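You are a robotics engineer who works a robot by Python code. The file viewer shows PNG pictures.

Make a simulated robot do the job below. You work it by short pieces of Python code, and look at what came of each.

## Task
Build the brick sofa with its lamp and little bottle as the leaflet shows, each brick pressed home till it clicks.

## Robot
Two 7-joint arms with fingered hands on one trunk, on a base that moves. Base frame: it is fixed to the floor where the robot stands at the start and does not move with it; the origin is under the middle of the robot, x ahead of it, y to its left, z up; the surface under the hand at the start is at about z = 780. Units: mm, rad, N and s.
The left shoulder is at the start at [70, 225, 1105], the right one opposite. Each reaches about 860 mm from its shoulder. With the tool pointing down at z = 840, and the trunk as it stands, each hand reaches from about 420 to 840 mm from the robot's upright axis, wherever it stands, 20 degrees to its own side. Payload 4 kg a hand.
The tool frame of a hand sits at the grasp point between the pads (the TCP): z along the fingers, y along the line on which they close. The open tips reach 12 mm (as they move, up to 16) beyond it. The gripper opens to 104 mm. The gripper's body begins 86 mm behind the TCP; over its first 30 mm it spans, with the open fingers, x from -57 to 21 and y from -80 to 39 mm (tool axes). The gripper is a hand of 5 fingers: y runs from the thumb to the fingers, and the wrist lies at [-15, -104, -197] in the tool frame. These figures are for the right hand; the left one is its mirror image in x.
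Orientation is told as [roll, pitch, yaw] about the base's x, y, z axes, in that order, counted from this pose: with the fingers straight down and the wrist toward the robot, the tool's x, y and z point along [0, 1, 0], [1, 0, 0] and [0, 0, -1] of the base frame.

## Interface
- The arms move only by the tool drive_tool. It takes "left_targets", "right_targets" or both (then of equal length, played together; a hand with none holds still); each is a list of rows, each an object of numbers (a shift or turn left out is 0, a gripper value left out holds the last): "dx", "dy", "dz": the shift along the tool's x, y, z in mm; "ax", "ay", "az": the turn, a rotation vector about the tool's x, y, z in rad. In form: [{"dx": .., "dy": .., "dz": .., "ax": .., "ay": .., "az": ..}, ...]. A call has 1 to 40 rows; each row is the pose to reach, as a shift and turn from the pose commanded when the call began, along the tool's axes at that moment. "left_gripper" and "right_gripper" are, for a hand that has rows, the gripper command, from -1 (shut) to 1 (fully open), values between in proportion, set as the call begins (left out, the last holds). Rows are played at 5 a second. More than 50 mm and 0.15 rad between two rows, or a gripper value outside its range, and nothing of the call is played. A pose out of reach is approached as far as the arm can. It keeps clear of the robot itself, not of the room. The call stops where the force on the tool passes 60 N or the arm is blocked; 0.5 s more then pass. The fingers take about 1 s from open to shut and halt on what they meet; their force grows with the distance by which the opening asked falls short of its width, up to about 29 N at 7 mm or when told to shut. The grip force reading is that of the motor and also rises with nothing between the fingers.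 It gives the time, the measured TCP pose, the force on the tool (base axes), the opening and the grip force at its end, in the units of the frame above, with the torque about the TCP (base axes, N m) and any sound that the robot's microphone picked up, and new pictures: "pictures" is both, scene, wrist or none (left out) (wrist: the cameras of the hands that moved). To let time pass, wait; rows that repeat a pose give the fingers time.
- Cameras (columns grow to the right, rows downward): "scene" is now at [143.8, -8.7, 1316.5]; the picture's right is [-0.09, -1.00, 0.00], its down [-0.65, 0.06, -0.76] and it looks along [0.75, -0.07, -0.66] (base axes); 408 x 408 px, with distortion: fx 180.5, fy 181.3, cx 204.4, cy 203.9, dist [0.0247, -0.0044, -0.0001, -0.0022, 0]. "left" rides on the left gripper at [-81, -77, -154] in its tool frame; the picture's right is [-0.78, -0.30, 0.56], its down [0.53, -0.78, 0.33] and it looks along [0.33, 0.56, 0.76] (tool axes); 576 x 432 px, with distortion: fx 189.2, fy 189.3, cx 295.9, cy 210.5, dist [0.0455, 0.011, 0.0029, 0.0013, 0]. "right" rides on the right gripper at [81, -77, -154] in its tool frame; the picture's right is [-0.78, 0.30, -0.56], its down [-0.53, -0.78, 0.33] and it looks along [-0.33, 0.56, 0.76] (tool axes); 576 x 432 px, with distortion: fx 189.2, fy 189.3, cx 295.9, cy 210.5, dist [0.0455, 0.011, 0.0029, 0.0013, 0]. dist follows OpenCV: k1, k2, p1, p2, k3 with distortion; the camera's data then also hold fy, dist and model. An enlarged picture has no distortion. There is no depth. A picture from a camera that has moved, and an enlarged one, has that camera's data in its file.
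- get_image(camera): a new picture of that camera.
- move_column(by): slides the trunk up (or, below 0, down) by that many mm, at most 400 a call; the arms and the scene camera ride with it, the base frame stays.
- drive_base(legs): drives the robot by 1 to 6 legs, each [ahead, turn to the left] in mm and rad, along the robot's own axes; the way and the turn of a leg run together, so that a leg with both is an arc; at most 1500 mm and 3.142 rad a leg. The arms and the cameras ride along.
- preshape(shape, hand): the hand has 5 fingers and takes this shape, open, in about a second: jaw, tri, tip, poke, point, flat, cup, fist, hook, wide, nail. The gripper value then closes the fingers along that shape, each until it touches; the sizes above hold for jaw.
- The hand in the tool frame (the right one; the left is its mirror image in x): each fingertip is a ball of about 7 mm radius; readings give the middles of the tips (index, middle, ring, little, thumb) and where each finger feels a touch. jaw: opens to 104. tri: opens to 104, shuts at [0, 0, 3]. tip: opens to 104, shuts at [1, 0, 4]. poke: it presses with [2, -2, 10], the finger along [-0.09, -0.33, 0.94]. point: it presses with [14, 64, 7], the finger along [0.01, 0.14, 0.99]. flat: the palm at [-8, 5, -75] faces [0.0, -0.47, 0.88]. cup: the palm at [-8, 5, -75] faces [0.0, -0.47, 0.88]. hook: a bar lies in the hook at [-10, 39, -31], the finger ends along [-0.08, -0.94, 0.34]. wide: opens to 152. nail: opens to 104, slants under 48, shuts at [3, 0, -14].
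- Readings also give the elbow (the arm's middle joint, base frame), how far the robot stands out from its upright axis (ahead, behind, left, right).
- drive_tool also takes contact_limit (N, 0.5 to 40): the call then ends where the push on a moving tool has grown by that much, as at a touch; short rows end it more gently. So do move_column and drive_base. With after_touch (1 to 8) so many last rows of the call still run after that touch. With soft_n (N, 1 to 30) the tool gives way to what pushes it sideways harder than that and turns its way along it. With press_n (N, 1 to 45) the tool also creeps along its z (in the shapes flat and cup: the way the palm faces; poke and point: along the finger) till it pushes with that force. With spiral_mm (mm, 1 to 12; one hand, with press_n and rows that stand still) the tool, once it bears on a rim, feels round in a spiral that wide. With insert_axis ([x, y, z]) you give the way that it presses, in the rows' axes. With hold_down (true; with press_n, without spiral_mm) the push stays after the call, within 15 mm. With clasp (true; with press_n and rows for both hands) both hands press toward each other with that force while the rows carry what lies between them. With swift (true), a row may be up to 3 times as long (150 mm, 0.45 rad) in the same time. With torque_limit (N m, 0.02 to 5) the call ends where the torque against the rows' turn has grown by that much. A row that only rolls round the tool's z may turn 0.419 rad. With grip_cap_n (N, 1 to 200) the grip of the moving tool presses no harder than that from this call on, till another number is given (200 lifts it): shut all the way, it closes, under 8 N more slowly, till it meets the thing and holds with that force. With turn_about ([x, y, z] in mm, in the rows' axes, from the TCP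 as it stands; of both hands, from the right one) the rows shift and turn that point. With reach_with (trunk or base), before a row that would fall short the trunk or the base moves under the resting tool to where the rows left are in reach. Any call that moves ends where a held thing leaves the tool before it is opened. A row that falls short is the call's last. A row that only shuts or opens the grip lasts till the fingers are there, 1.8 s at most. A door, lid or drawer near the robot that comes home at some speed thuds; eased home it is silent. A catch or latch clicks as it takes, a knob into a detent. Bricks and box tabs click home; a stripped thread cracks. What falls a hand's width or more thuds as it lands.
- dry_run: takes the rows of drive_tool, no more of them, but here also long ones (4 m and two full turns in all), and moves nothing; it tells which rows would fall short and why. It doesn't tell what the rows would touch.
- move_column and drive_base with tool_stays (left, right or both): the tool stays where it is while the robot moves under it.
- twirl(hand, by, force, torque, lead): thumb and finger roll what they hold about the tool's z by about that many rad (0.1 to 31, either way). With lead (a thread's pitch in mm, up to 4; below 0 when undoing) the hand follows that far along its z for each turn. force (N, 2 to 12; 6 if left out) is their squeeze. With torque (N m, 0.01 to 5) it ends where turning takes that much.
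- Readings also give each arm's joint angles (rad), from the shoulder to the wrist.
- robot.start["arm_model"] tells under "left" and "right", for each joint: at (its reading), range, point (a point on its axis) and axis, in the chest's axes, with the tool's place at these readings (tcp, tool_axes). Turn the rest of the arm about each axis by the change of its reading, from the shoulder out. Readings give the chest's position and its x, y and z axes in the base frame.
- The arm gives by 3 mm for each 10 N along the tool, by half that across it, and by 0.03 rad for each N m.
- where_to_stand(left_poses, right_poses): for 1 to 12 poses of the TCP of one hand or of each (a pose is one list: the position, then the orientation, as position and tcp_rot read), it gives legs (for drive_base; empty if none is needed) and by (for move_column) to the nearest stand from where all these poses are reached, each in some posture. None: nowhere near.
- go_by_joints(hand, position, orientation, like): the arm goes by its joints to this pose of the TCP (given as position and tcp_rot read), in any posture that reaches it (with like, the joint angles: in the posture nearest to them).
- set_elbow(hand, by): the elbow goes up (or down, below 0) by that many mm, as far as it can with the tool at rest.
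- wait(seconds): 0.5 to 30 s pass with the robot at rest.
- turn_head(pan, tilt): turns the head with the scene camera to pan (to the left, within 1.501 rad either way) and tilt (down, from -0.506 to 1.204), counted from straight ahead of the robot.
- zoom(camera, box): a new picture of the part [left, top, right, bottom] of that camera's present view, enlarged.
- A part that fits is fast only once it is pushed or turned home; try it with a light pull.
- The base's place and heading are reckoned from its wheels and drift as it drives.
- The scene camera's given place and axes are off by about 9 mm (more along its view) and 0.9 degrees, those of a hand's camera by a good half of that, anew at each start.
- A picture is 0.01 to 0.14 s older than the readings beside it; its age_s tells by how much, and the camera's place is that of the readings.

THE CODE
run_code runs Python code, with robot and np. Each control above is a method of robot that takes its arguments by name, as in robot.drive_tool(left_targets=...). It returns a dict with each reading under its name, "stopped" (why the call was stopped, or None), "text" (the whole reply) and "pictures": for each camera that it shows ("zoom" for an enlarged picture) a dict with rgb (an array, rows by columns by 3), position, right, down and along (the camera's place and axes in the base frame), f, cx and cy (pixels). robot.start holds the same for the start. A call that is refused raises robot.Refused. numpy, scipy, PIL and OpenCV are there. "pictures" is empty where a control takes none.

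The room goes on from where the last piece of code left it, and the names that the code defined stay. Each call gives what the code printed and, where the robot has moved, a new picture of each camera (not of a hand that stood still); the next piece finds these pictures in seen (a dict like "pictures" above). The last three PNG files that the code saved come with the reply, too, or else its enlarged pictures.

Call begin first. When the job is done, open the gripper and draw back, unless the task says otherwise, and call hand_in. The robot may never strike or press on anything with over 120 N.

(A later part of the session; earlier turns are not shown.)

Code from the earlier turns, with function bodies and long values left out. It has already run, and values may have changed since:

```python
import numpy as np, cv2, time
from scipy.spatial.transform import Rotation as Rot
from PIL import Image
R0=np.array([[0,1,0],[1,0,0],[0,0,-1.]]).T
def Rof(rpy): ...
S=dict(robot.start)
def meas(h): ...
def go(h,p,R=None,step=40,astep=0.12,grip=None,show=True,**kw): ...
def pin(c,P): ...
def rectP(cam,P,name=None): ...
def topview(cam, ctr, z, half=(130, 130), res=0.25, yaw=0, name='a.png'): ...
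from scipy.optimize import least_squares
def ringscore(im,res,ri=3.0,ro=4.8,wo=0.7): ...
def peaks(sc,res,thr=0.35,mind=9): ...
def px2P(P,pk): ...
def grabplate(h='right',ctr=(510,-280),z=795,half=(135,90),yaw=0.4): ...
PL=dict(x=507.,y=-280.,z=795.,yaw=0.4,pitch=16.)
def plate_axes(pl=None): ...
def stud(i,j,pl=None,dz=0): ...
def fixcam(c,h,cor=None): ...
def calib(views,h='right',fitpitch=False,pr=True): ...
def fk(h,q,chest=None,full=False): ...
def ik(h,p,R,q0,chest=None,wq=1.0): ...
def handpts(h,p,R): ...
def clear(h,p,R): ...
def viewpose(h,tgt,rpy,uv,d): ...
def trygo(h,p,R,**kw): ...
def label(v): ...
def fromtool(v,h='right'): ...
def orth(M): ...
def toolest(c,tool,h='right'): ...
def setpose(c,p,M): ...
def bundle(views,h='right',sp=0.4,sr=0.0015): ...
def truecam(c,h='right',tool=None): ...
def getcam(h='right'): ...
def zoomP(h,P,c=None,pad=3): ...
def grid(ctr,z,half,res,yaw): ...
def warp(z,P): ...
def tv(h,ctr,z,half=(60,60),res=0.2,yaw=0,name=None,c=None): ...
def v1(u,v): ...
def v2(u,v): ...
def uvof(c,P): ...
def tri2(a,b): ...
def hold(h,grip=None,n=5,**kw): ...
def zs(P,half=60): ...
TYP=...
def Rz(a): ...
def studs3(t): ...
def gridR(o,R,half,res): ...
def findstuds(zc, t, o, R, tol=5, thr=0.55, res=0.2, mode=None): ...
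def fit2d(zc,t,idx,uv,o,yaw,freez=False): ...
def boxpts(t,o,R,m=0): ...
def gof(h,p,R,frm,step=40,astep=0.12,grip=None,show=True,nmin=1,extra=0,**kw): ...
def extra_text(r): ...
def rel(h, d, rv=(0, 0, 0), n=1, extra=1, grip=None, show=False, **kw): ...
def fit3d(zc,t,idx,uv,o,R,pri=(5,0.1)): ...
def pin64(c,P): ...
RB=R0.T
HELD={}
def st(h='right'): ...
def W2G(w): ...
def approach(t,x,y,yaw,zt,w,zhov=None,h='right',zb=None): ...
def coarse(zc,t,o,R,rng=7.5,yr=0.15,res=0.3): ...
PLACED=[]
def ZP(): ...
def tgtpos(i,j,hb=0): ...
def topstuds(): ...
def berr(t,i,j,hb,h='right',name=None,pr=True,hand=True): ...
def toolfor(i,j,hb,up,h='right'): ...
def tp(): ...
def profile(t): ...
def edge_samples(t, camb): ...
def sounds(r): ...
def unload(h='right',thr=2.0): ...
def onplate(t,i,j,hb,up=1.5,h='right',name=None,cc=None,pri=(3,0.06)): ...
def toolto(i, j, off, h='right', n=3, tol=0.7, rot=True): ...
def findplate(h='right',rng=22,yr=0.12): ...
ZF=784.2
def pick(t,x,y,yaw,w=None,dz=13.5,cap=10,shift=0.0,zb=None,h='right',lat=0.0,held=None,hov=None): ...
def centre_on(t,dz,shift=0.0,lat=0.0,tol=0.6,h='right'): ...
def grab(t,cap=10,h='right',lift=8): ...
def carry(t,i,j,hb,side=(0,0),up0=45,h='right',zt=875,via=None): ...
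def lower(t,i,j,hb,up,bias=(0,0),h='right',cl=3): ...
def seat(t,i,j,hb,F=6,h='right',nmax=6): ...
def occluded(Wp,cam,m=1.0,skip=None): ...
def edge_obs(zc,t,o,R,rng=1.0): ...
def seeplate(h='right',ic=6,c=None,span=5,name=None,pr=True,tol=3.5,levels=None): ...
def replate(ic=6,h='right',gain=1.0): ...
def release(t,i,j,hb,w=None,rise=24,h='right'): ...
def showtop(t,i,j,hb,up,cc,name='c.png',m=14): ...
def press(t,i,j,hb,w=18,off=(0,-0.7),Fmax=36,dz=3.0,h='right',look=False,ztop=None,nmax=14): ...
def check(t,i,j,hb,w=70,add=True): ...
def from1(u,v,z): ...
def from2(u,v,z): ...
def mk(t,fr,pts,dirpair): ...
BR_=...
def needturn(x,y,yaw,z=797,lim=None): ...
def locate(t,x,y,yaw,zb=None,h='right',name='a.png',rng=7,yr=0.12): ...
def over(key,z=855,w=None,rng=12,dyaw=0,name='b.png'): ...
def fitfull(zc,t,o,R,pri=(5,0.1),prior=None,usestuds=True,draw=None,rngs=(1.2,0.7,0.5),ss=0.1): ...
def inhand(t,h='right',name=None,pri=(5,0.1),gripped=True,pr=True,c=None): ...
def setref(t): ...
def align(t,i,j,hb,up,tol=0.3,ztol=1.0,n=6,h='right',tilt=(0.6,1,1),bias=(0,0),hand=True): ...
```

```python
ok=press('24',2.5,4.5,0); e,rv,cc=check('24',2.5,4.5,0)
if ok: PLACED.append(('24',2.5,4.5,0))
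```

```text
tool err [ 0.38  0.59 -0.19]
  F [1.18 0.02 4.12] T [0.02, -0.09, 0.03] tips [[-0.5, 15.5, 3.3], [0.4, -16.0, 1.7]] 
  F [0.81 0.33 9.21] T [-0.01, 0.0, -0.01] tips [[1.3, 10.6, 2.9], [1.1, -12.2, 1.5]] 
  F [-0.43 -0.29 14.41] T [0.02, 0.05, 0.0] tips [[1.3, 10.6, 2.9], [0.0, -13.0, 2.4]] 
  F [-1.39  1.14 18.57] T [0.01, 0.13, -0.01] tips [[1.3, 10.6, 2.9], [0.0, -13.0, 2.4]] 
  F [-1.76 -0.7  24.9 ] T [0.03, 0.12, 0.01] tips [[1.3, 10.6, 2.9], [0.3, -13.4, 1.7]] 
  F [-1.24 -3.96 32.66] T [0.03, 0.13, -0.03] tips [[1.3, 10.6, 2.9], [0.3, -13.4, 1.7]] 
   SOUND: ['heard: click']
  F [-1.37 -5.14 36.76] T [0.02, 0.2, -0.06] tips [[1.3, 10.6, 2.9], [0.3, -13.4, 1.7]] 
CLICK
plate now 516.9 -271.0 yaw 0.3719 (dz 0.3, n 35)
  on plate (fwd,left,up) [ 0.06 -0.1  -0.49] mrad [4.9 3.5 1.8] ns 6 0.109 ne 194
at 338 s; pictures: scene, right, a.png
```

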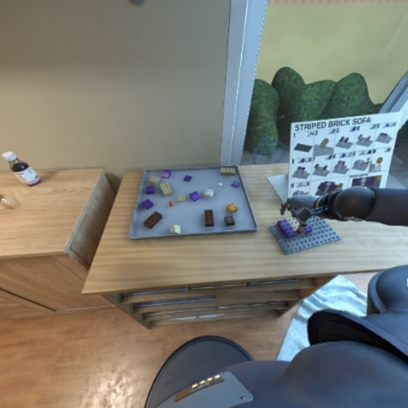

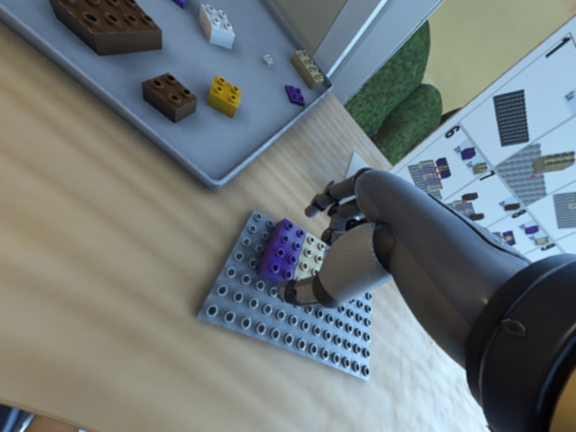

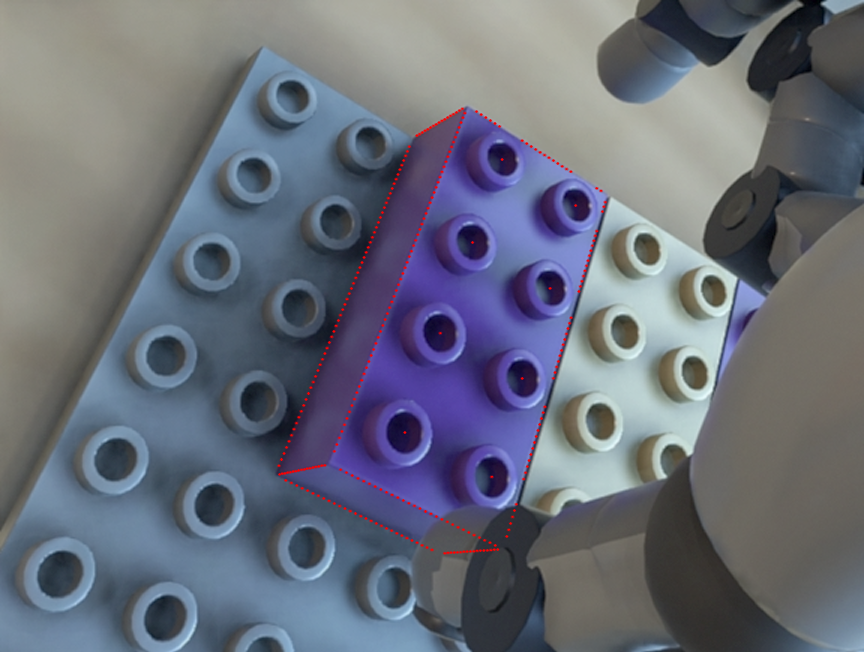

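```python
def fetch(key,w=None,dz=13.5,cap=10,**kw):
    t=BR_[key][0]; over(key,w=w); pick(*BR_[key],w=w,dz=dz,**kw); centre_on(t,dz,kw.get('shift',0),kw.get('lat',0)); grab(t,cap)
    assert HELD['o'][2]<dz+5 and S['right_grip_force']>cap*0.7
def bring(t,i,j,hb,side=(0,0),clear=27,bias=0.4):
    s=np.array(side,float); carry(t,i,j,hb,s*2.5,up0=max(45,clear+15)); setref(t)
    align(t,i,j,hb,clear,tol=0.9,ztol=2,bias=s*2.5,hand=False)
    lower(t,i,j,hb,7.5,s*2.5)
    e,rv,cc=align(t,i,j,hb,5.6,tol=0.45,bias=s*bias,n=4); st(); Image.fromarray(cc['rgb']).save('b.png'); return e,rv,cc
fetch('tanB',w=76)
e,rv,cc=bring('24',8.5,4.5,0,(0,-1))
```

```text
located [677.4  248.31 784.2 ] yaw 0.552 n 8 minsc 1.32 rms 0.02
  shift from the map [-0.11 -0.61] -0.011 q [1.283, 0.375, -1.297, 1.185, 0.815, -1.136, 0.794]
located [677.39 248.3  784.2 ] yaw 0.552 n 8 minsc 1.32 rms 0.01
located [677.41 248.51 784.2 ] yaw 0.553 n 8 minsc 1.18 rms 0.04
right t 346.4 pos [676.5, 249.5, 798.2] rot [0.0, 0.006, 0.555] F [0.5, 0.7, 0.3] T [0.03, 0.01, 0.01] w 76.5 g 0.1 stop None
in hand [  0.18  -1.07 -14.43] mrad [-0.2 -5.7 -0.5] ns 7 0.076 ne 203 zbot 783.5
in hand [ -0.37   0.13 -13.44] mrad [-2.2 -5.3 -0.5] ns 7 0.082 ne 206 zbot 784.0
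t 348.7 z 798.9 F [1.2, 0.7, 4.9] T [0.09, -0.1, -0.03] w 55.3 g 4.9 tips [[-0.7, 32.1, 3.0], [-9.4, -3.2, -47.1], [0.2, -39.8, 2.7]] 
in hand [ -3.26   0.38 -15.67] mrad [ 2.8  1.8 -3.8] ns 6 0.070 ne 170 zbot 783.2
t 349.8 z 804.7 F [0.2, -0.8, -0.4] T [0.01, 0.0, -0.03] w 50.1 g 10.3 tips [[-0.3, 28.9, 4.1], [-9.1, -2.6, -56.0], [-0.7, -37.7, 2.9]] 
in hand [ -4.22   0.52 -15.9 ] mrad [ 7.8  5.9 -2.8] ns 6 0.091 ne 185 zbot 789.4
plate now 517.8 -271.8 yaw 0.3720 (dz 0.1, n 53)
t 356.2 z 845.8 F [-0.2, 0.4, -0.2] T [-0.02, 0.0, 0.01] w 49.5 g 10.0 tips [[-1.2, 28.3, 2.9], [-8.9, -1.4, -58.6], [-1.2, -37.1, 3.2]] 
in hand [ -3.65  -0.57 -16.08] mrad [-1.4  2.7 -8. ] ns 5 0.110 ne 195 zbot 830.3
  brick-target (fwd,left,up) [ 0.46 -3.46 43.93] mrad [-0.7  4.9  0.4] | tool [ 559.59 -301.53  846.34]
  brick-target (fwd,left,up) [ 1.   -1.69 26.6 ] mrad [-0.5  3.6  0.3] | tool [ 559.44 -299.7   829.02]
  brick-target (fwd,left,up) [-0.13 -2.37 25.59] mrad [-0.4  4.4  0.3] | tool [ 558.64 -300.75  828.  ]
  brick-target (fwd,left,up) [-0.45 -2.24 26.04] mrad [-2.8 10.8 -1.4] | tool [ 558.64 -300.75  828.  ]
t 359.2 z 811.9 F [0.1, -0.2, 0.2] T [-0.01, 0.03, 0.03] w 49.5 g 10.0 tips [[-1.2, 28.3, 2.9], [-8.9, -1.4, -58.6], [-1.2, -37.1, 3.2]] 
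  brick-target (fwd,left,up) [-0.4  -2.35  8.64] mrad [-6.9  3.4 -1.4] | tool [ 558.6  -300.81  810.59]
  brick-target (fwd,left,up) [-1.06 -0.81  5.67] mrad [-9.7 -0.4 -0.8] | tool [ 557.31 -299.59  807.76]
  brick-target (fwd,left,up) [ 0.06 -1.02  5.58] mrad [-9.6 -1.1 -0.2] | tool [ 558.41 -299.37  807.69]
  brick-target (fwd,left,up) [ 0.07 -1.04  5.54] mrad [-8.6 -1.5 -0.4] | tool [ 558.4  -299.4   807.69]
  brick-target (fwd,left,up) [0.33 0.09 5.46] mrad [-4.7 -0.9 -2.1] | tool [ 558.37 -298.36  807.57]
t 362.0 z 806.7 F [0.2, 0.1, 0.4] T [-0.01, -0.06, 0.02] w 49.5 g 10.0 tips [[-1.2, 28.3, 2.9], [-8.9, -1.4, -58.6], [-1.2, -37.1, 3.2]]
at 362 s; pictures: scene, right, a.png, b.png
```

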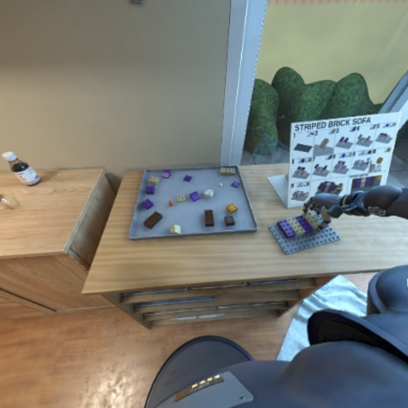

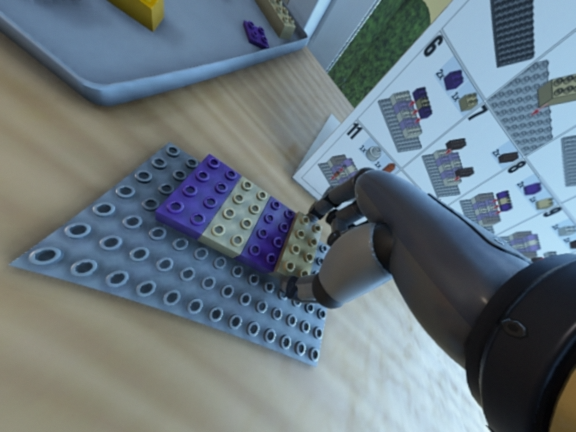

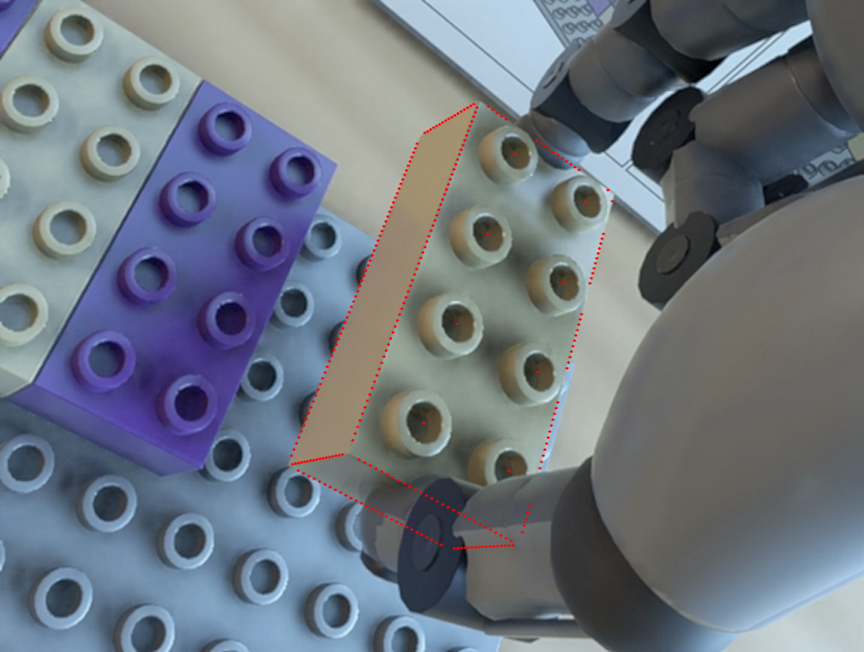

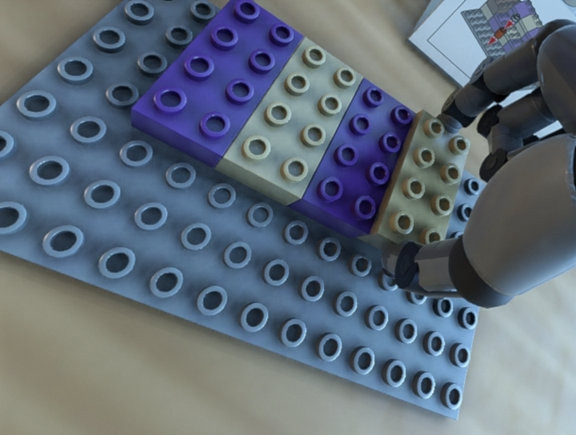

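```python
def finish(t,i,j,hb,F=4,w=18,Fmax=38,wrel=None,**kw):
    e,rv,cc=seat(t,i,j,hb,F=F)
    e,rv,cc=release(t,i,j,hb,w=wrel)
    if np.abs(e[:2]).max()>0.6 or e[2]>3.5 or abs(rv[2])>0.02: print('NOT ENGAGED'); return False
    ok=press(t,i,j,hb,w=w,Fmax=Fmax,**kw); e,rv,cc=check(t,i,j,hb)
    if ok: PLACED.append((t,i,j,hb))
    return ok
finish('24',8.5,4.5,0,w=20)
```

```text
F [0.36, 0.41, 0.29] T [0.02, -0.01, -0.04] 
  brick-target (fwd,left,up) [ 1.42 -0.19  3.58] mrad [ 0.9 -1.   0.1] | tool [ 559.41 -298.23  805.75]
  F [0.03, -0.13, 1.99] T [-0.02, 0.02, 0.0] 
  brick-target (fwd,left,up) [ 1.46 -0.34  3.42] mrad [-3.4 -0.   0.3] | tool [ 559.34 -298.16  805.34]
  F [0.72, -1.28, 6.66] T [-0.04, 0.04, -0.03] 
  brick-target (fwd,left,up) [ 1.64 -0.12  3.16] mrad [ 0.  -4.1  8. ] | tool [ 558.85 -297.28  804.82]
t 367.9 z 804.9 F [0.0, -1.1, 0.5] T [0.03, -0.01, 0.02] w 73.6 g 0.1 tips [[0.5, 44.1, 3.9], [-8.8, -4.3, -46.9], [-0.4, -44.4, 2.3]] 
  on plate (fwd,left,up) [1.23 0.28 3.91] mrad [-4.   1.4  1.5] ns 8 0.183 ne 171
NOT ENGAGED
at 369 s; pictures: scene, right, a.png
```

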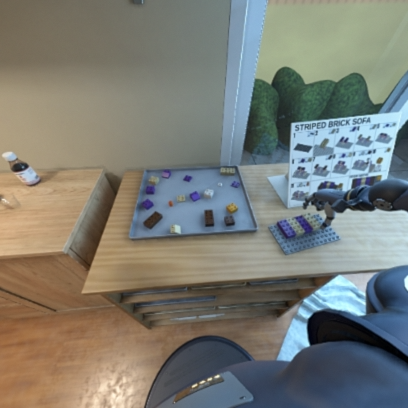

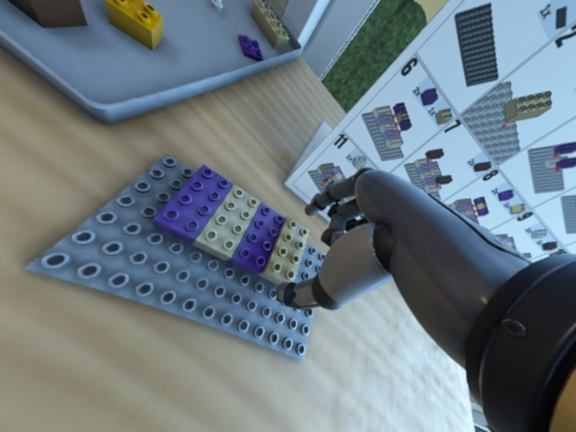

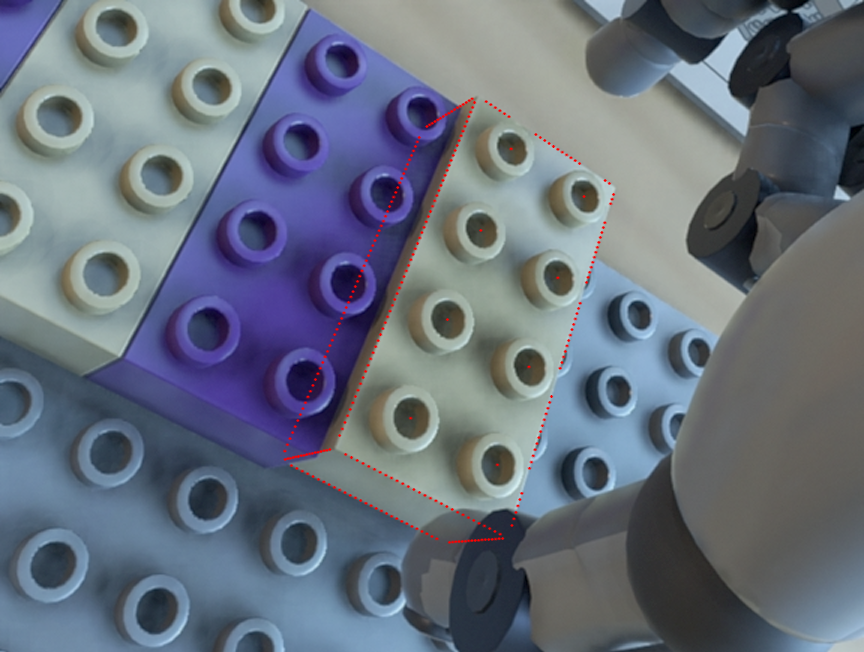

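```python
def seat(t,i,j,hb,F=4,h='right',nmax=14,good=0.65,bias=(0,0)):
    e,rv,cc=berr(t,i,j,hb,pr=False); Fm=np.zeros(3)
    for k in range(nmax):
        Rp=Rz(PL['yaw']); err=e[:2]-bias; bad=np.abs(err).max()>good or abs(rv[2])*TYP[t]['L']/2>0.45; w=np.zeros(3)
        if Fm[2]>F and not bad: break
        if bad:
            d=Rp@np.r_[-err*0.85,0]; d[2]=(Fm[2]*0.3+0.3) if Fm[2]>1.2 else (-0.5 if e[2]>4.6 else 0)
            if abs(rv[2])>0.006 and len(TYP[t]['st'])>1: w[2]=-rv[2]; d-=np.cross(w,cc['tool'][1]@HELD['o'])
        else:
            d=Rp@np.r_[-err*0.5*(Fm[2]<1),0]+np.where(abs(Fm)>1,np.clip(Fm*0.2,-.5,.5),0); d[2]=-1.4
        r=rel(h,d,w,n=1,extra=2); s=sounds(r); Fm=np.array(S.get(h+'_mean force') or S[h+'_contact_force']); print('  F',Fm,S['stopped'] or '',end='')
        e,rv,cc=berr(t,i,j,hb,pr=False)
        if s: break
    Image.fromarray(cc['rgb']).save('b.png'); return e,rv,cc
def regrip(t,i,j,hb,e,dz=13.5,cap=10):
    toolto(i,j,[e[0],e[1],hb+e[2]+dz+12],tol=0.9)
    rel('right',[0,0,-12],n=3,contact_limit=3)
    HELD.clear(); HELD.update(o=np.array([0,0,dz]),R=RB); inhand(t,gripped=False); centre_on(t,dz)
    hold('right',-1,3,grip_cap_n=cap); st(); rel('right',[0,0,4],extra=2); st(); setref(t)
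regrip('24',8.5,4.5,0,[1.2,0.3,3.9])
e,rv,cc=seat('24',8.5,4.5,0)
```

```text
tool err [0.78 0.16 0.22]
in hand [ -1.64  -0.47 -13.89] mrad [ 1.  -1.6  1.9] ns 5 0.215 ne 135 zbot 789.1
in hand [  0.03  -0.28 -13.83] mrad [ 4.3 -3.   3.1] ns 6 0.196 ne 147 zbot 790.0
t 372.7 z 804.0 F [-0.5, 0.3, 1.0] T [-0.01, 0.01, -0.01] w 59.4 g 9.4 tips [[-0.5, 36.8, 4.2], [-9.4, -4.1, -52.6], [-0.5, -36.9, 2.9]] 
t 373.6 z 807.1 F [0.0, 1.2, -0.2] T [0.04, 0.01, 0.02] w 59.0 g 9.9 tips [[0.2, 36.1, 4.0], [-9.3, -2.8, -58.3], [-0.5, -36.9, 2.9]] 
in hand [  0.16   0.03 -13.47] mrad [ 0.5 -1.7 -1.3] ns 6 0.129 ne 129 zbot 793.7
  brick-target (fwd,left,up) [0.85 0.41 7.64] mrad [ 0.7  0.7 -2.9] | tool [ 555.28 -299.75  807.4 ]
  F [-0.26 -0.38  0.07]   brick-target (fwd,left,up) [ 0.66 -0.54  6.43] mrad [-1.4 -0.8 -3. ] | tool [ 555.38 -300.69  806.22]
  F [0.22 0.06 0.06]   brick-target (fwd,left,up) [-0.28 -0.27  6.24] mrad [-1.4 -1.5 -3.1] | tool [ 554.37 -300.77  806.11]
  F [-0.11  0.21 -0.45]   brick-target (fwd,left,up) [-0.22 -0.26  4.96] mrad [ 1.2  0.7 -3.7] | tool [ 554.53 -300.81  804.77]
  F [-0.45 -0.07  0.09]   brick-target (fwd,left,up) [-0.08  0.18  3.71] mrad [10.7  1.5 -2.4] | tool [ 554.57 -300.44  803.61]
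  F [-0.15  0.09  1.86]   brick-target (fwd,left,up) [0.03 0.16 3.31] mrad [ 7.1 -2.8 -1.5] | tool [ 554.42 -300.27  803.2 ]
  F [-0.15 -0.45  2.58]   brick-target (fwd,left,up) [0.08 0.09 3.14] mrad [ 4.1 -2.6 -1.3] | tool [ 554.36 -300.19  802.95]
  F [ 0.23 -0.62  4.84]   brick-target (fwd,left,up) [ 0.18 -0.05  2.91] mrad [ 0.4 -5.2  0.5] | tool [ 554.3  -299.98  802.57]
at 379 s; pictures: scene, right, a.png, b.png
```

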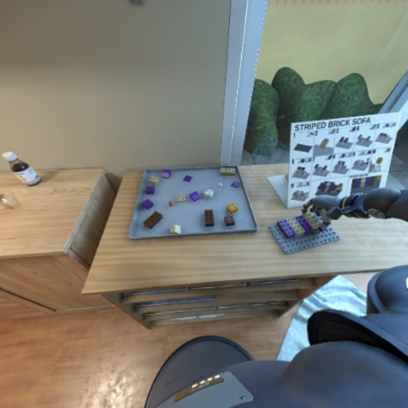

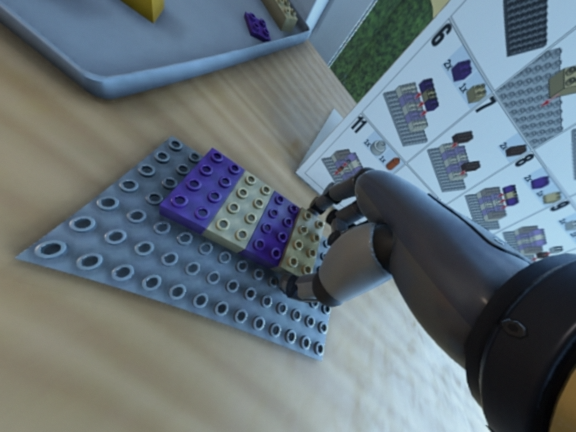

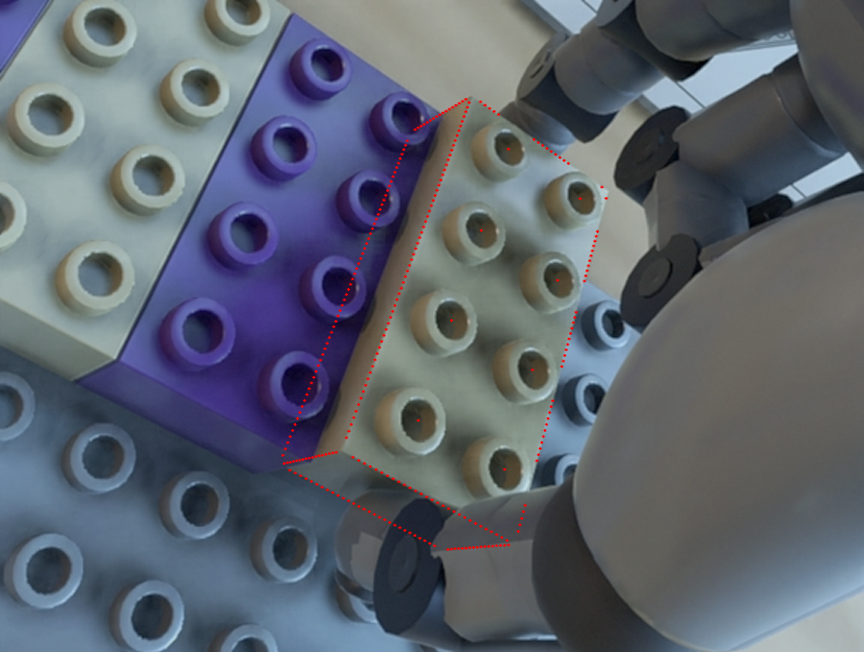

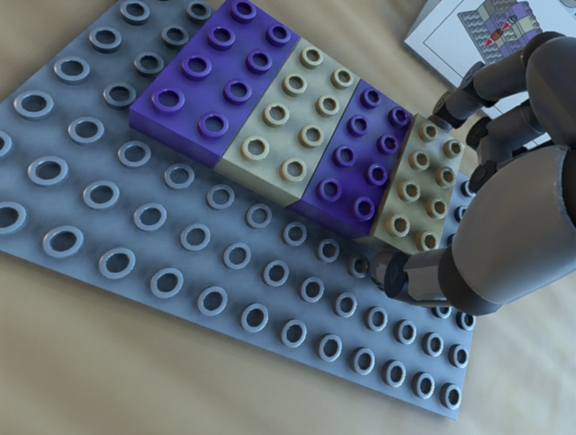

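```python
def finish2(t,i,j,hb,w=20,Fmax=38,wrel=None,**kw):
    e,rv,cc=release(t,i,j,hb,w=wrel)
    if np.abs(e[:2]).max()>0.6 or e[2]>3.6 or abs(rv[2])>0.025: print('NOT ENGAGED'); return False
    ok=press(t,i,j,hb,w=w,Fmax=Fmax,**kw); e,rv,cc=check(t,i,j,hb)
    if ok: PLACED.append((t,i,j,hb))
    return ok
finish2('24',8.5,4.5,0)
```

```text
t 380.8 z 801.3 F [0.3, 0.1, 0.2] T [0.0, -0.02, 0.03] w 73.9 g 0.1 tips [[-0.2, 42.8, 3.7], [-9.3, -4.4, -47.8], [0.5, -45.3, 3.2]] 
  on plate (fwd,left,up) [ 0.05 -0.09  3.11] mrad [-4.1 -2.1  0.9] ns 7 0.196 ne 168
  tool err [ 0.03 -0.59  0.61]
  F [0.71 0.05 1.55] T [-0.02, 0.0, -0.01] tips [[-0.2, 16.6, 4.3], [0.0, -17.1, 2.8]] 
  F [-0.05  0.25  4.7 ] T [0.02, -0.02, 0.01] tips [[-0.4, 15.5, 3.9], [0.0, -17.1, 2.8]] 
  F [ 0.05 -0.77 10.67] T [-0.03, 0.07, -0.02] tips [[0.3, 15.9, 4.0], [0.0, -17.1, 2.8]] 
  F [-0.36 -1.04 13.51] T [0.01, 0.07, 0.0] tips [[1.2, 10.3, 1.9], [0.3, -11.9, 1.1]] 
  F [-1.17 -1.32 17.1 ] T [0.03, 0.02, 0.01] tips [[1.2, 10.3, 1.9], [0.3, -14.0, 0.4]] 
  F [-0.08 -0.77 18.91] T [0.01, 0.06, 0.0] tips [[0.4, 10.4, 3.4], [0.0, -12.9, 0.8]] 
  F [-1.35 -1.84 25.03] T [0.03, 0.15, -0.03] tips [[1.8, 11.0, 1.7], [0.0, -12.9, 0.8]] 
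   SOUND: ['heard: click']
  F [-1.51 -2.14 30.32] T [0.04, 0.14, -0.01] tips [[1.8, 11.0, 1.7], [-0.5, -14.1, 1.5]] 
CLICK
plate now 516.4 -271.6 yaw 0.3676 (dz 0.1, n 52)
  on plate (fwd,left,up) [ 0.08 -0.13 -0.44] mrad [ 4.4 -0.4  1.5] ns 8 0.123 ne 114
at 396 s; pictures: scene, right, a.png
```

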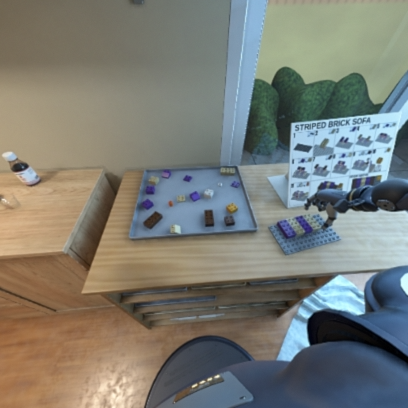

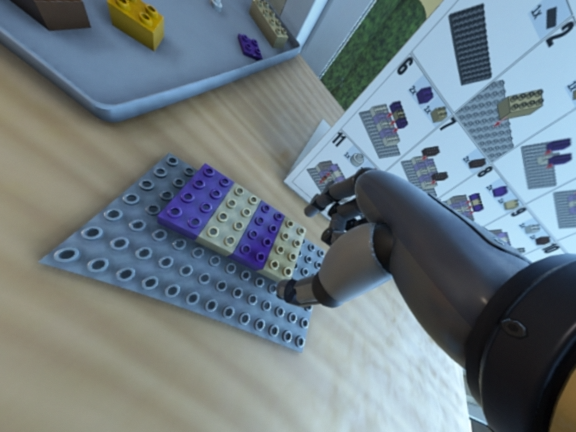

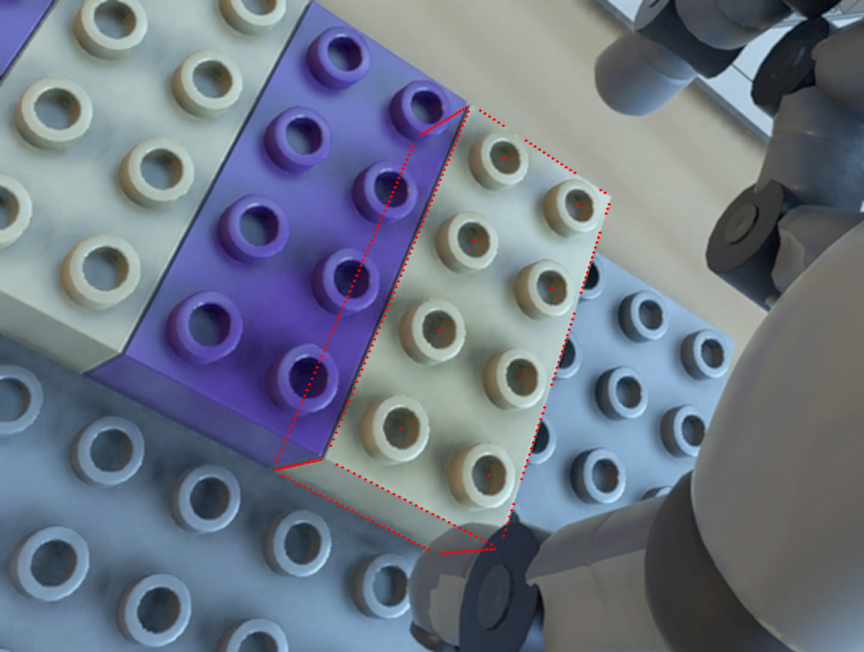

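```python
rel('right',[0,0,50],n=2,extra=0)
trygo('right',[640,-100,890],Rof([0,0,0.2]),grip=W2G(44),show=False)
trygo('right',[770,-50,870],Rof([0,0,0.0])); hold('right',None,2)
o,yaw,zc=locate('24',818,-6,1.57,rng=7.5,name=None); BR_['tanC']=['24',o[0],o[1],yaw]
P=grid((820,-10),ZF,(110,80),0.2,0); za=zoomP('right',P[::10,::10]); Image.fromarray(warp(za,P)).save('a.png')
trygo('right',[760,-110,850],Rof([0,0,-0.4])); hold('right',None,2)
zb=zoomP('right',P[::10,::10]); Image.fromarray(warp(zb,P)).save('b.png'); print(za['position'],zb['position'])
```

```text
right t 399.4 pos [771.5, -48.1, 870.3] rot [0.006, -0.004, 0.001] F [-1.0, -1.1, 0.4] T [0.0, 0.01, 0.01] w 45.8 g 0.1 stop None
located [820.49  -7.4  784.2 ] yaw 1.572 n 8 minsc 1.20 rms 0.05
right t 401.3 pos [761.8, -111.1, 849.6] rot [0.0, 0.003, -0.4] F [-0.1, -0.5, -0.4] T [0.0, -0.04, -0.01] w 45.8 g 0.1 stop None
[ 690.82   33.25 1017.49] [722.37  -4.59 997.42]
at 402 s; pictures: scene, right, a.png, b.png
```

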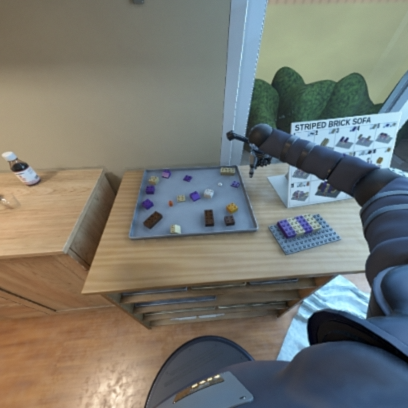

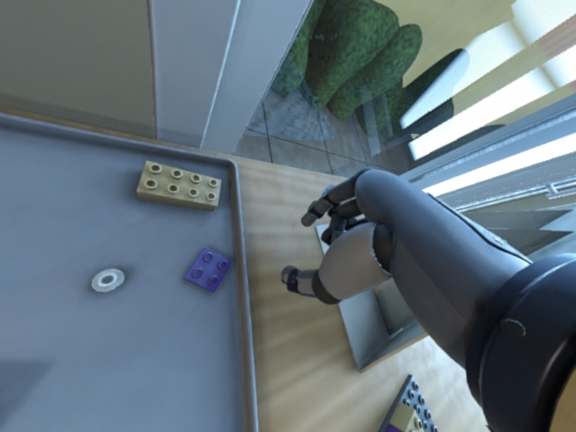

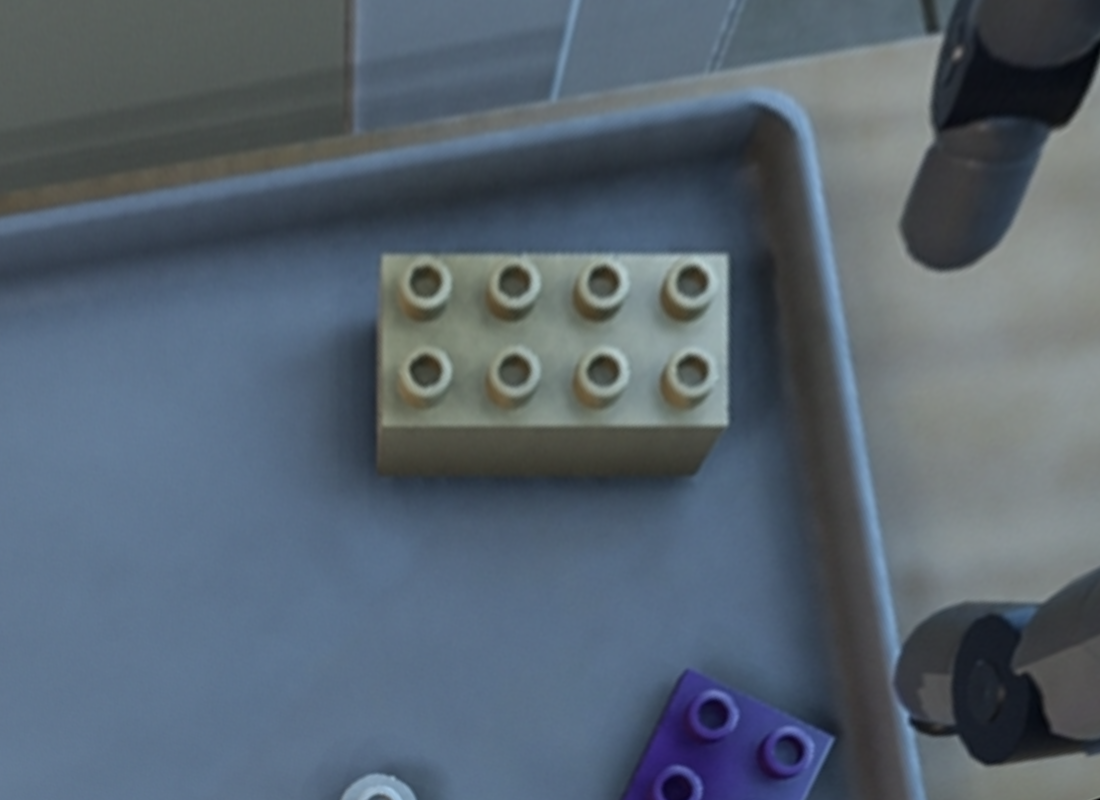

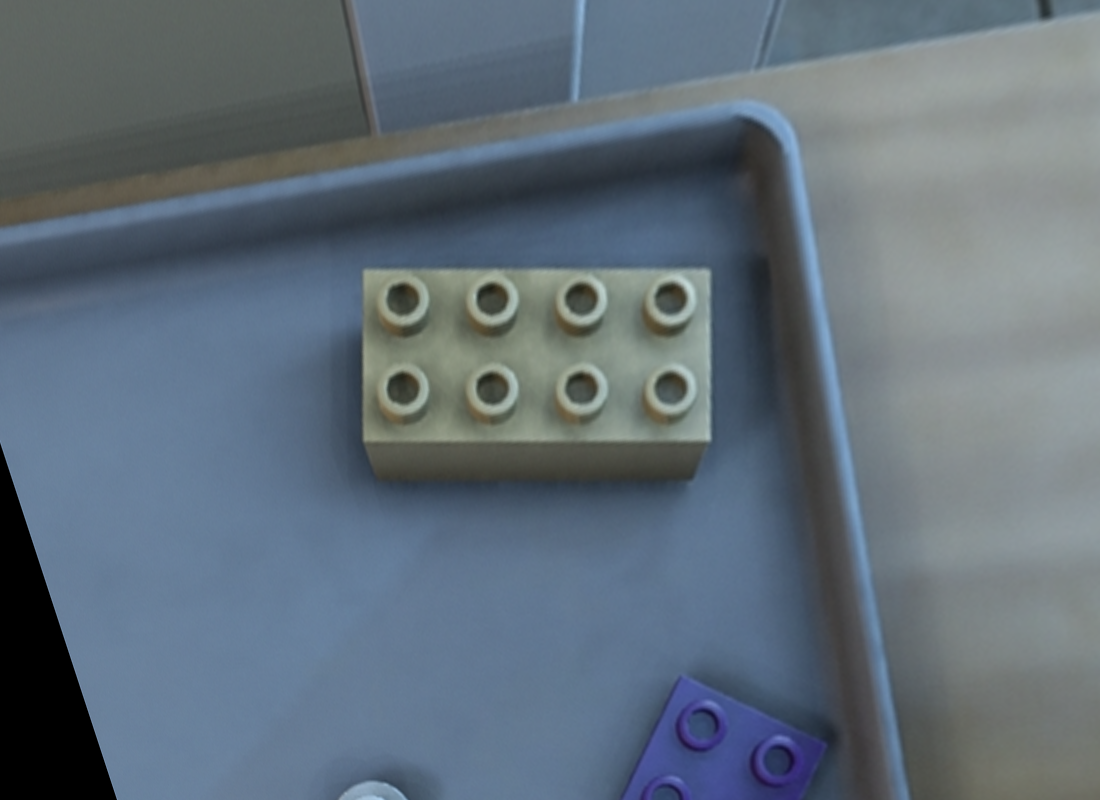

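```python
TYP['42']=dict(L=32,W=64,H=19.2,st=[(y,x) for x,y in TYP['24']['st']])
def putdown(t,x,y,yaw,w=None,zb=None,h='right'):
    zb=ZF if zb is None else zb; w=w or TYP[t]['L']+12
    yw=Rot.from_matrix(R0@HELD['R']).as_rotvec()[2]; Rt=Rof([0,0,yaw-yw]); p=np.array([x,y,zb])-Rt@HELD['o']
    p0,_=meas(h)
    if p0[2]<p[2]+38: rel(h,[0,0,p[2]+45-p0[2]],n=3,extra=0)
    assert trygo(h,p+[0,0,45],Rt,step=30,show=False); go(h,p+[0,0,6],Rt,step=12,show=False)
    rel(h,[0,0,-10],n=5,extra=0,contact_limit=1.5); st(); inhand(t)
    hold(h,W2G(w),2); rel(h,[0,0,45],n=3)
BR_['tanC']=['42',820.5,-7.4,0.0]
fetch('tanC',w=43)
```

```text
located [819.57  -6.69 784.2 ] yaw -0.000 n 7 minsc 1.19 rms 0.04
  shift from the map [-0.93  0.71] -0.000 q [1.203, 0.724, -1.11, 1.08, 0.754, -1.171, 0.873]
located [819.57  -6.71 784.2 ] yaw -0.000 n 7 minsc 1.19 rms 0.04
located [819.76  -6.89 784.2 ] yaw 0.001 n 8 minsc 1.10 rms 0.07
right t 407.9 pos [818.4, -6.4, 796.9] rot [0.001, -0.001, 0.004] F [-0.1, 0.2, -1.4] T [0.02, 0.03, 0.02] w 44.6 g 0.1 stop None
in hand [  1.15  -1.72 -13.84] mrad [-1.8 -1.8 -3.6] ns 5 0.064 ne 208 zbot 783.8
in hand [  0.08   0.19 -14.46] mrad [-0.5 -1.3 -3.2] ns 5 0.056 ne 215 zbot 783.8
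in hand [  0.35   0.35 -13.55] mrad [ 1.  -0.1 -2.3] ns 5 0.078 ne 215 zbot 783.7
t 410.8 z 797.0 F [-0.4, 1.3, 0.1] T [0.01, 0.02, 0.01] w 25.2 g 10.3 tips [[-0.1, 17.9, 3.2], [-9.4, -2.3, -49.0], [0.3, -18.3, 2.1]] 
in hand [  0.61   0.71 -12.43] mrad [1.6 1.1 1.3] ns 5 0.095 ne 175 zbot 784.5
t 411.7 z 804.0 F [0.2, 0.5, -0.5] T [0.01, -0.02, -0.03] w 23.9 g 9.6 tips [[-0.1, 17.9, 3.2], [-8.5, -3.2, -56.9], [-0.1, -16.6, 3.8]] 
in hand [  0.84   0.53 -12.58] mrad [-0.2 -2.9 -4.4] ns 5 0.139 ne 170 zbot 791.3
at 412 s; pictures: scene, right, b.png, a.png
```

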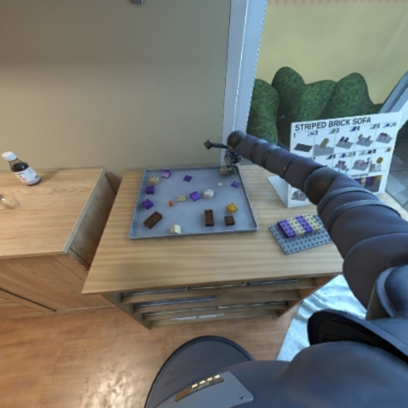

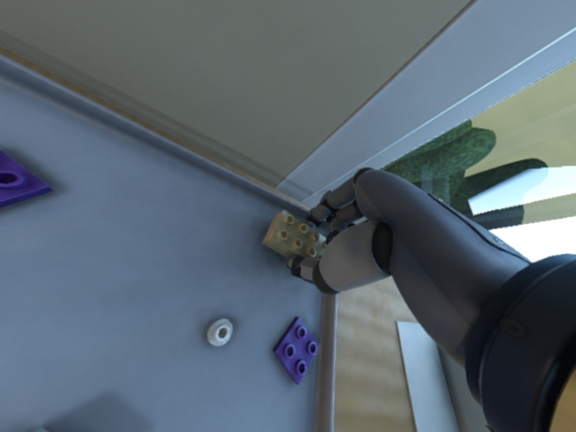

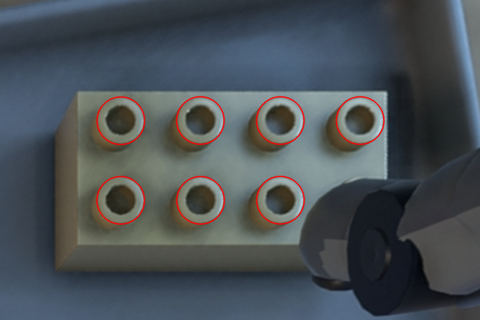

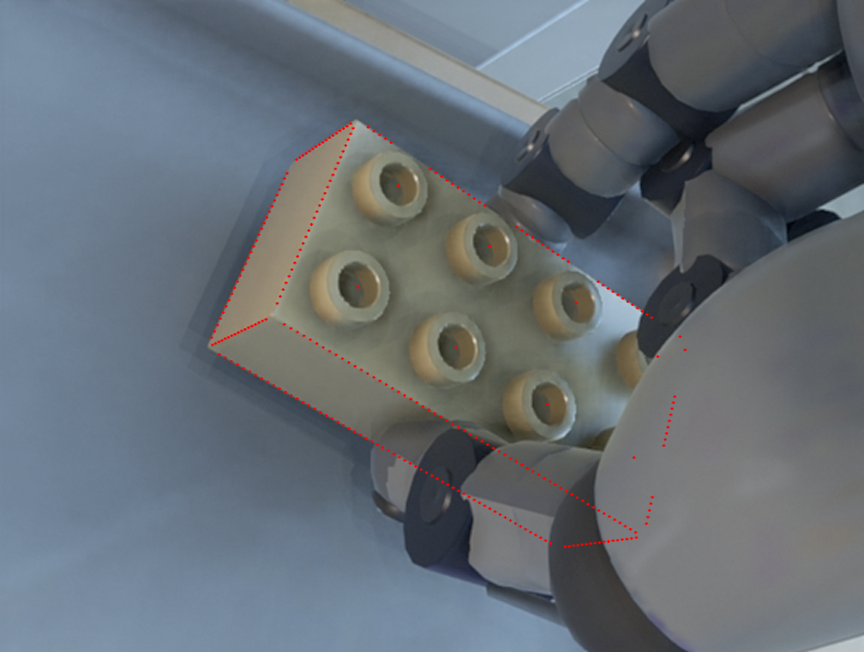

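```python
putdown('42',662,-8,-0.3)
BR_['tanC']=['24',662,-8,-0.3+np.pi/2]
fetch('tanC',w=76)
e,rv,cc=bring('24',0.5,4.5,0,(0,1))
e,rv,cc=seat('24',0.5,4.5,0)
```

```text
t 417.7 z 796.1 F [-0.4, -0.9, 1.7] T [0.04, 0.05, 0.03] w 22.4 g 9.7 tips [[0.0, 16.8, 4.6], [-8.0, -2.1, -58.9], [-0.1, -16.6, 3.8]] stopped in row 5 (right hand): the force on the tool changed by as much as was asked; the commanded pose now lies on the row's line, as far along as the tool got
in hand [  0.56   0.44 -12.4 ] mrad [-1.   0.6  9.4] ns 5 0.079 ne 156 zbot 784.2
located [660.41  -6.5  784.2 ] yaw 1.289 n 8 minsc 1.31 rms 0.01
  shift from the map [-1.59  1.5 ] 0.018 q [1.038, 1.091, -1.065, 1.559, 1.588, -0.997, -0.44]
located [660.4   -6.53 784.2 ] yaw 1.289 n 8 minsc 1.33 rms 0.02
located [661.53  -6.49 784.2 ] yaw 1.289 n 8 minsc 1.27 rms 0.06
located [660.25  -6.   784.2 ] yaw 1.290 n 8 minsc 1.30 rms 0.07
right t 429.3 pos [661.3, -7.2, 799.3] rot [-0.003, -0.003, 1.291] F [-0.4, 0.4, -0.3] T [0.04, 0.0, -0.01] w 73.1 g 0.0 stop None
in hand [  1.41   0.36 -15.14] mrad [-2.9  0.5 -1.3] ns 7 0.132 ne 259 zbot 783.5
in hand [ -0.32   1.06 -13.27] mrad [-3.   0.4  0. ] ns 7 0.144 ne 245 zbot 783.1
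in hand [ -0.12  -0.91 -14.1 ] mrad [-4.1  0.6 -0.5] ns 7 0.153 ne 240 zbot 784.4
in hand [ -0.02   1.5  -13.73] mrad [-3.2  0.5  0.1] ns 7 0.140 ne 256 zbot 783.5
in hand [ -0.25  -0.86 -13.14] mrad [-3.   0.8 -0.2] ns 7 0.155 ne 235 zbot 783.5
t 433.9 z 795.8 F [-0.7, -0.3, -0.5] T [0.03, 0.01, 0.0] w 55.1 g 10.0 tips [[-0.3, 33.9, 3.4], [-7.4, -3.6, -56.0], [0.0, -36.8, 3.3]] 
in hand [ -1.25  -0.76 -12.75] mrad [-4.3  1.  -8.5] ns 6 0.149 ne 211 zbot 783.6
t 434.6 z 804.2 F [0.4, 0.3, 0.2] T [0.03, 0.0, -0.06] w 55.6 g 10.2 tips [[-0.3, 33.9, 3.4], [-7.7, -2.4, -59.1], [0.0, -36.8, 3.3]] 
in hand [ -1.2   -0.89 -12.83] mrad [-9.9 -1.6 -5.6] ns 6 0.144 ne 207 zbot 790.7
plate now 517.0 -271.5 yaw 0.3690 (dz 0.4, n 23)
t 439.0 z 843.4 F [0.2, 1.0, -0.5] T [0.01, 0.01, 0.03] w 55.3 g 10.5 tips [[-0.3, 33.9, 3.4], [-7.7, -2.4, -59.1], [0.0, -36.8, 3.3]] 
in hand [ -1.15  -1.27 -12.99] mrad [-5.7 -1.1 -2.9] ns 5 0.114 ne 198 zbot 830.6
  brick-target (fwd,left,up) [ 1.44  0.43 43.87] mrad [-12.8  -4.2  -3.5] | tool [ 509.4  -178.17  843.16]
  brick-target (fwd,left,up) [ 0.45  2.73 25.32] mrad [-3.2 -6.4  5.5] | tool [ 507.65 -176.5   824.63]
  brick-target (fwd,left,up) [ 0.44  2.77 25.29] mrad [-0.4 -6.8  5.3] | tool [ 507.65 -176.5   824.64]
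t 441.3 z 805.8 F [-0.4, -0.7, 0.9] T [0.0, -0.02, 0.0] w 55.3 g 10.5 tips [[-0.3, 33.9, 3.4], [-7.7, -2.4, -59.1], [0.0, -36.8, 3.3]] 
  brick-target (fwd,left,up) [-1.5   2.72  6.98] mrad [ 1.4 -5.6  4.2] | tool [ 506.04 -177.34  806.06]
  brick-target (fwd,left,up) [-0.21  0.65  5.07] mrad [-3.2 -5.7 -3.9] | tool [ 507.89 -178.72  804.25]
t 442.0 z 804.1 F [0.4, -0.4, -0.3] T [0.0, 0.0, -0.02] w 55.3 g 10.8 tips [[-0.3, 33.9, 3.4], [-7.7, -2.4, -59.1], [0.0, -36.8, 3.3]] 
  brick-target (fwd,left,up) [-0.21  0.64  5.07] mrad [-3.1 -5.7 -3.9] | tool [ 507.88 -178.71  804.26]
  F [-0.17 -0.25  0.17]   brick-target (fwd,left,up) [-0.14  0.84  4.21] mrad [-0.4 -7.1 -3.8] | tool [ 507.85 -178.53  803.44]
  F [ 0.23 -0.62 -0.06]   brick-target (fwd,left,up) [-0.16  0.8   4.21] mrad [-1.1 -7.1 -3.6] | tool [ 507.84 -178.57  803.43]
  F [-0.11  0.12  0.34]   brick-target (fwd,left,up) [ 0.56 -0.52  3.78] mrad [ 3.3 -4.  -0.4] | tool [ 509.15 -179.62  802.88]
  F [-0.11 -0.13  0.71]   brick-target (fwd,left,up) [ 0.05 -0.08  3.32] mrad [ 7.  -5.3 -0.2] | tool [ 508.49 -179.35  802.39]
  F [-0.18 -0.52  2.33]   brick-target (fwd,left,up) [ 0.08 -0.07  3.27] mrad [ 5.2 -5.7  0.1] | tool [ 508.4  -179.25  802.25]
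  F [-0.08 -1.47  7.75]   brick-target (fwd,left,up) [ 0.02 -0.08  2.93] mrad [-1.4 -1.5  0.5] | tool [ 508.19 -178.54  801.7 ]
at 446 s; pictures: scene, right, a.png, b.png
```

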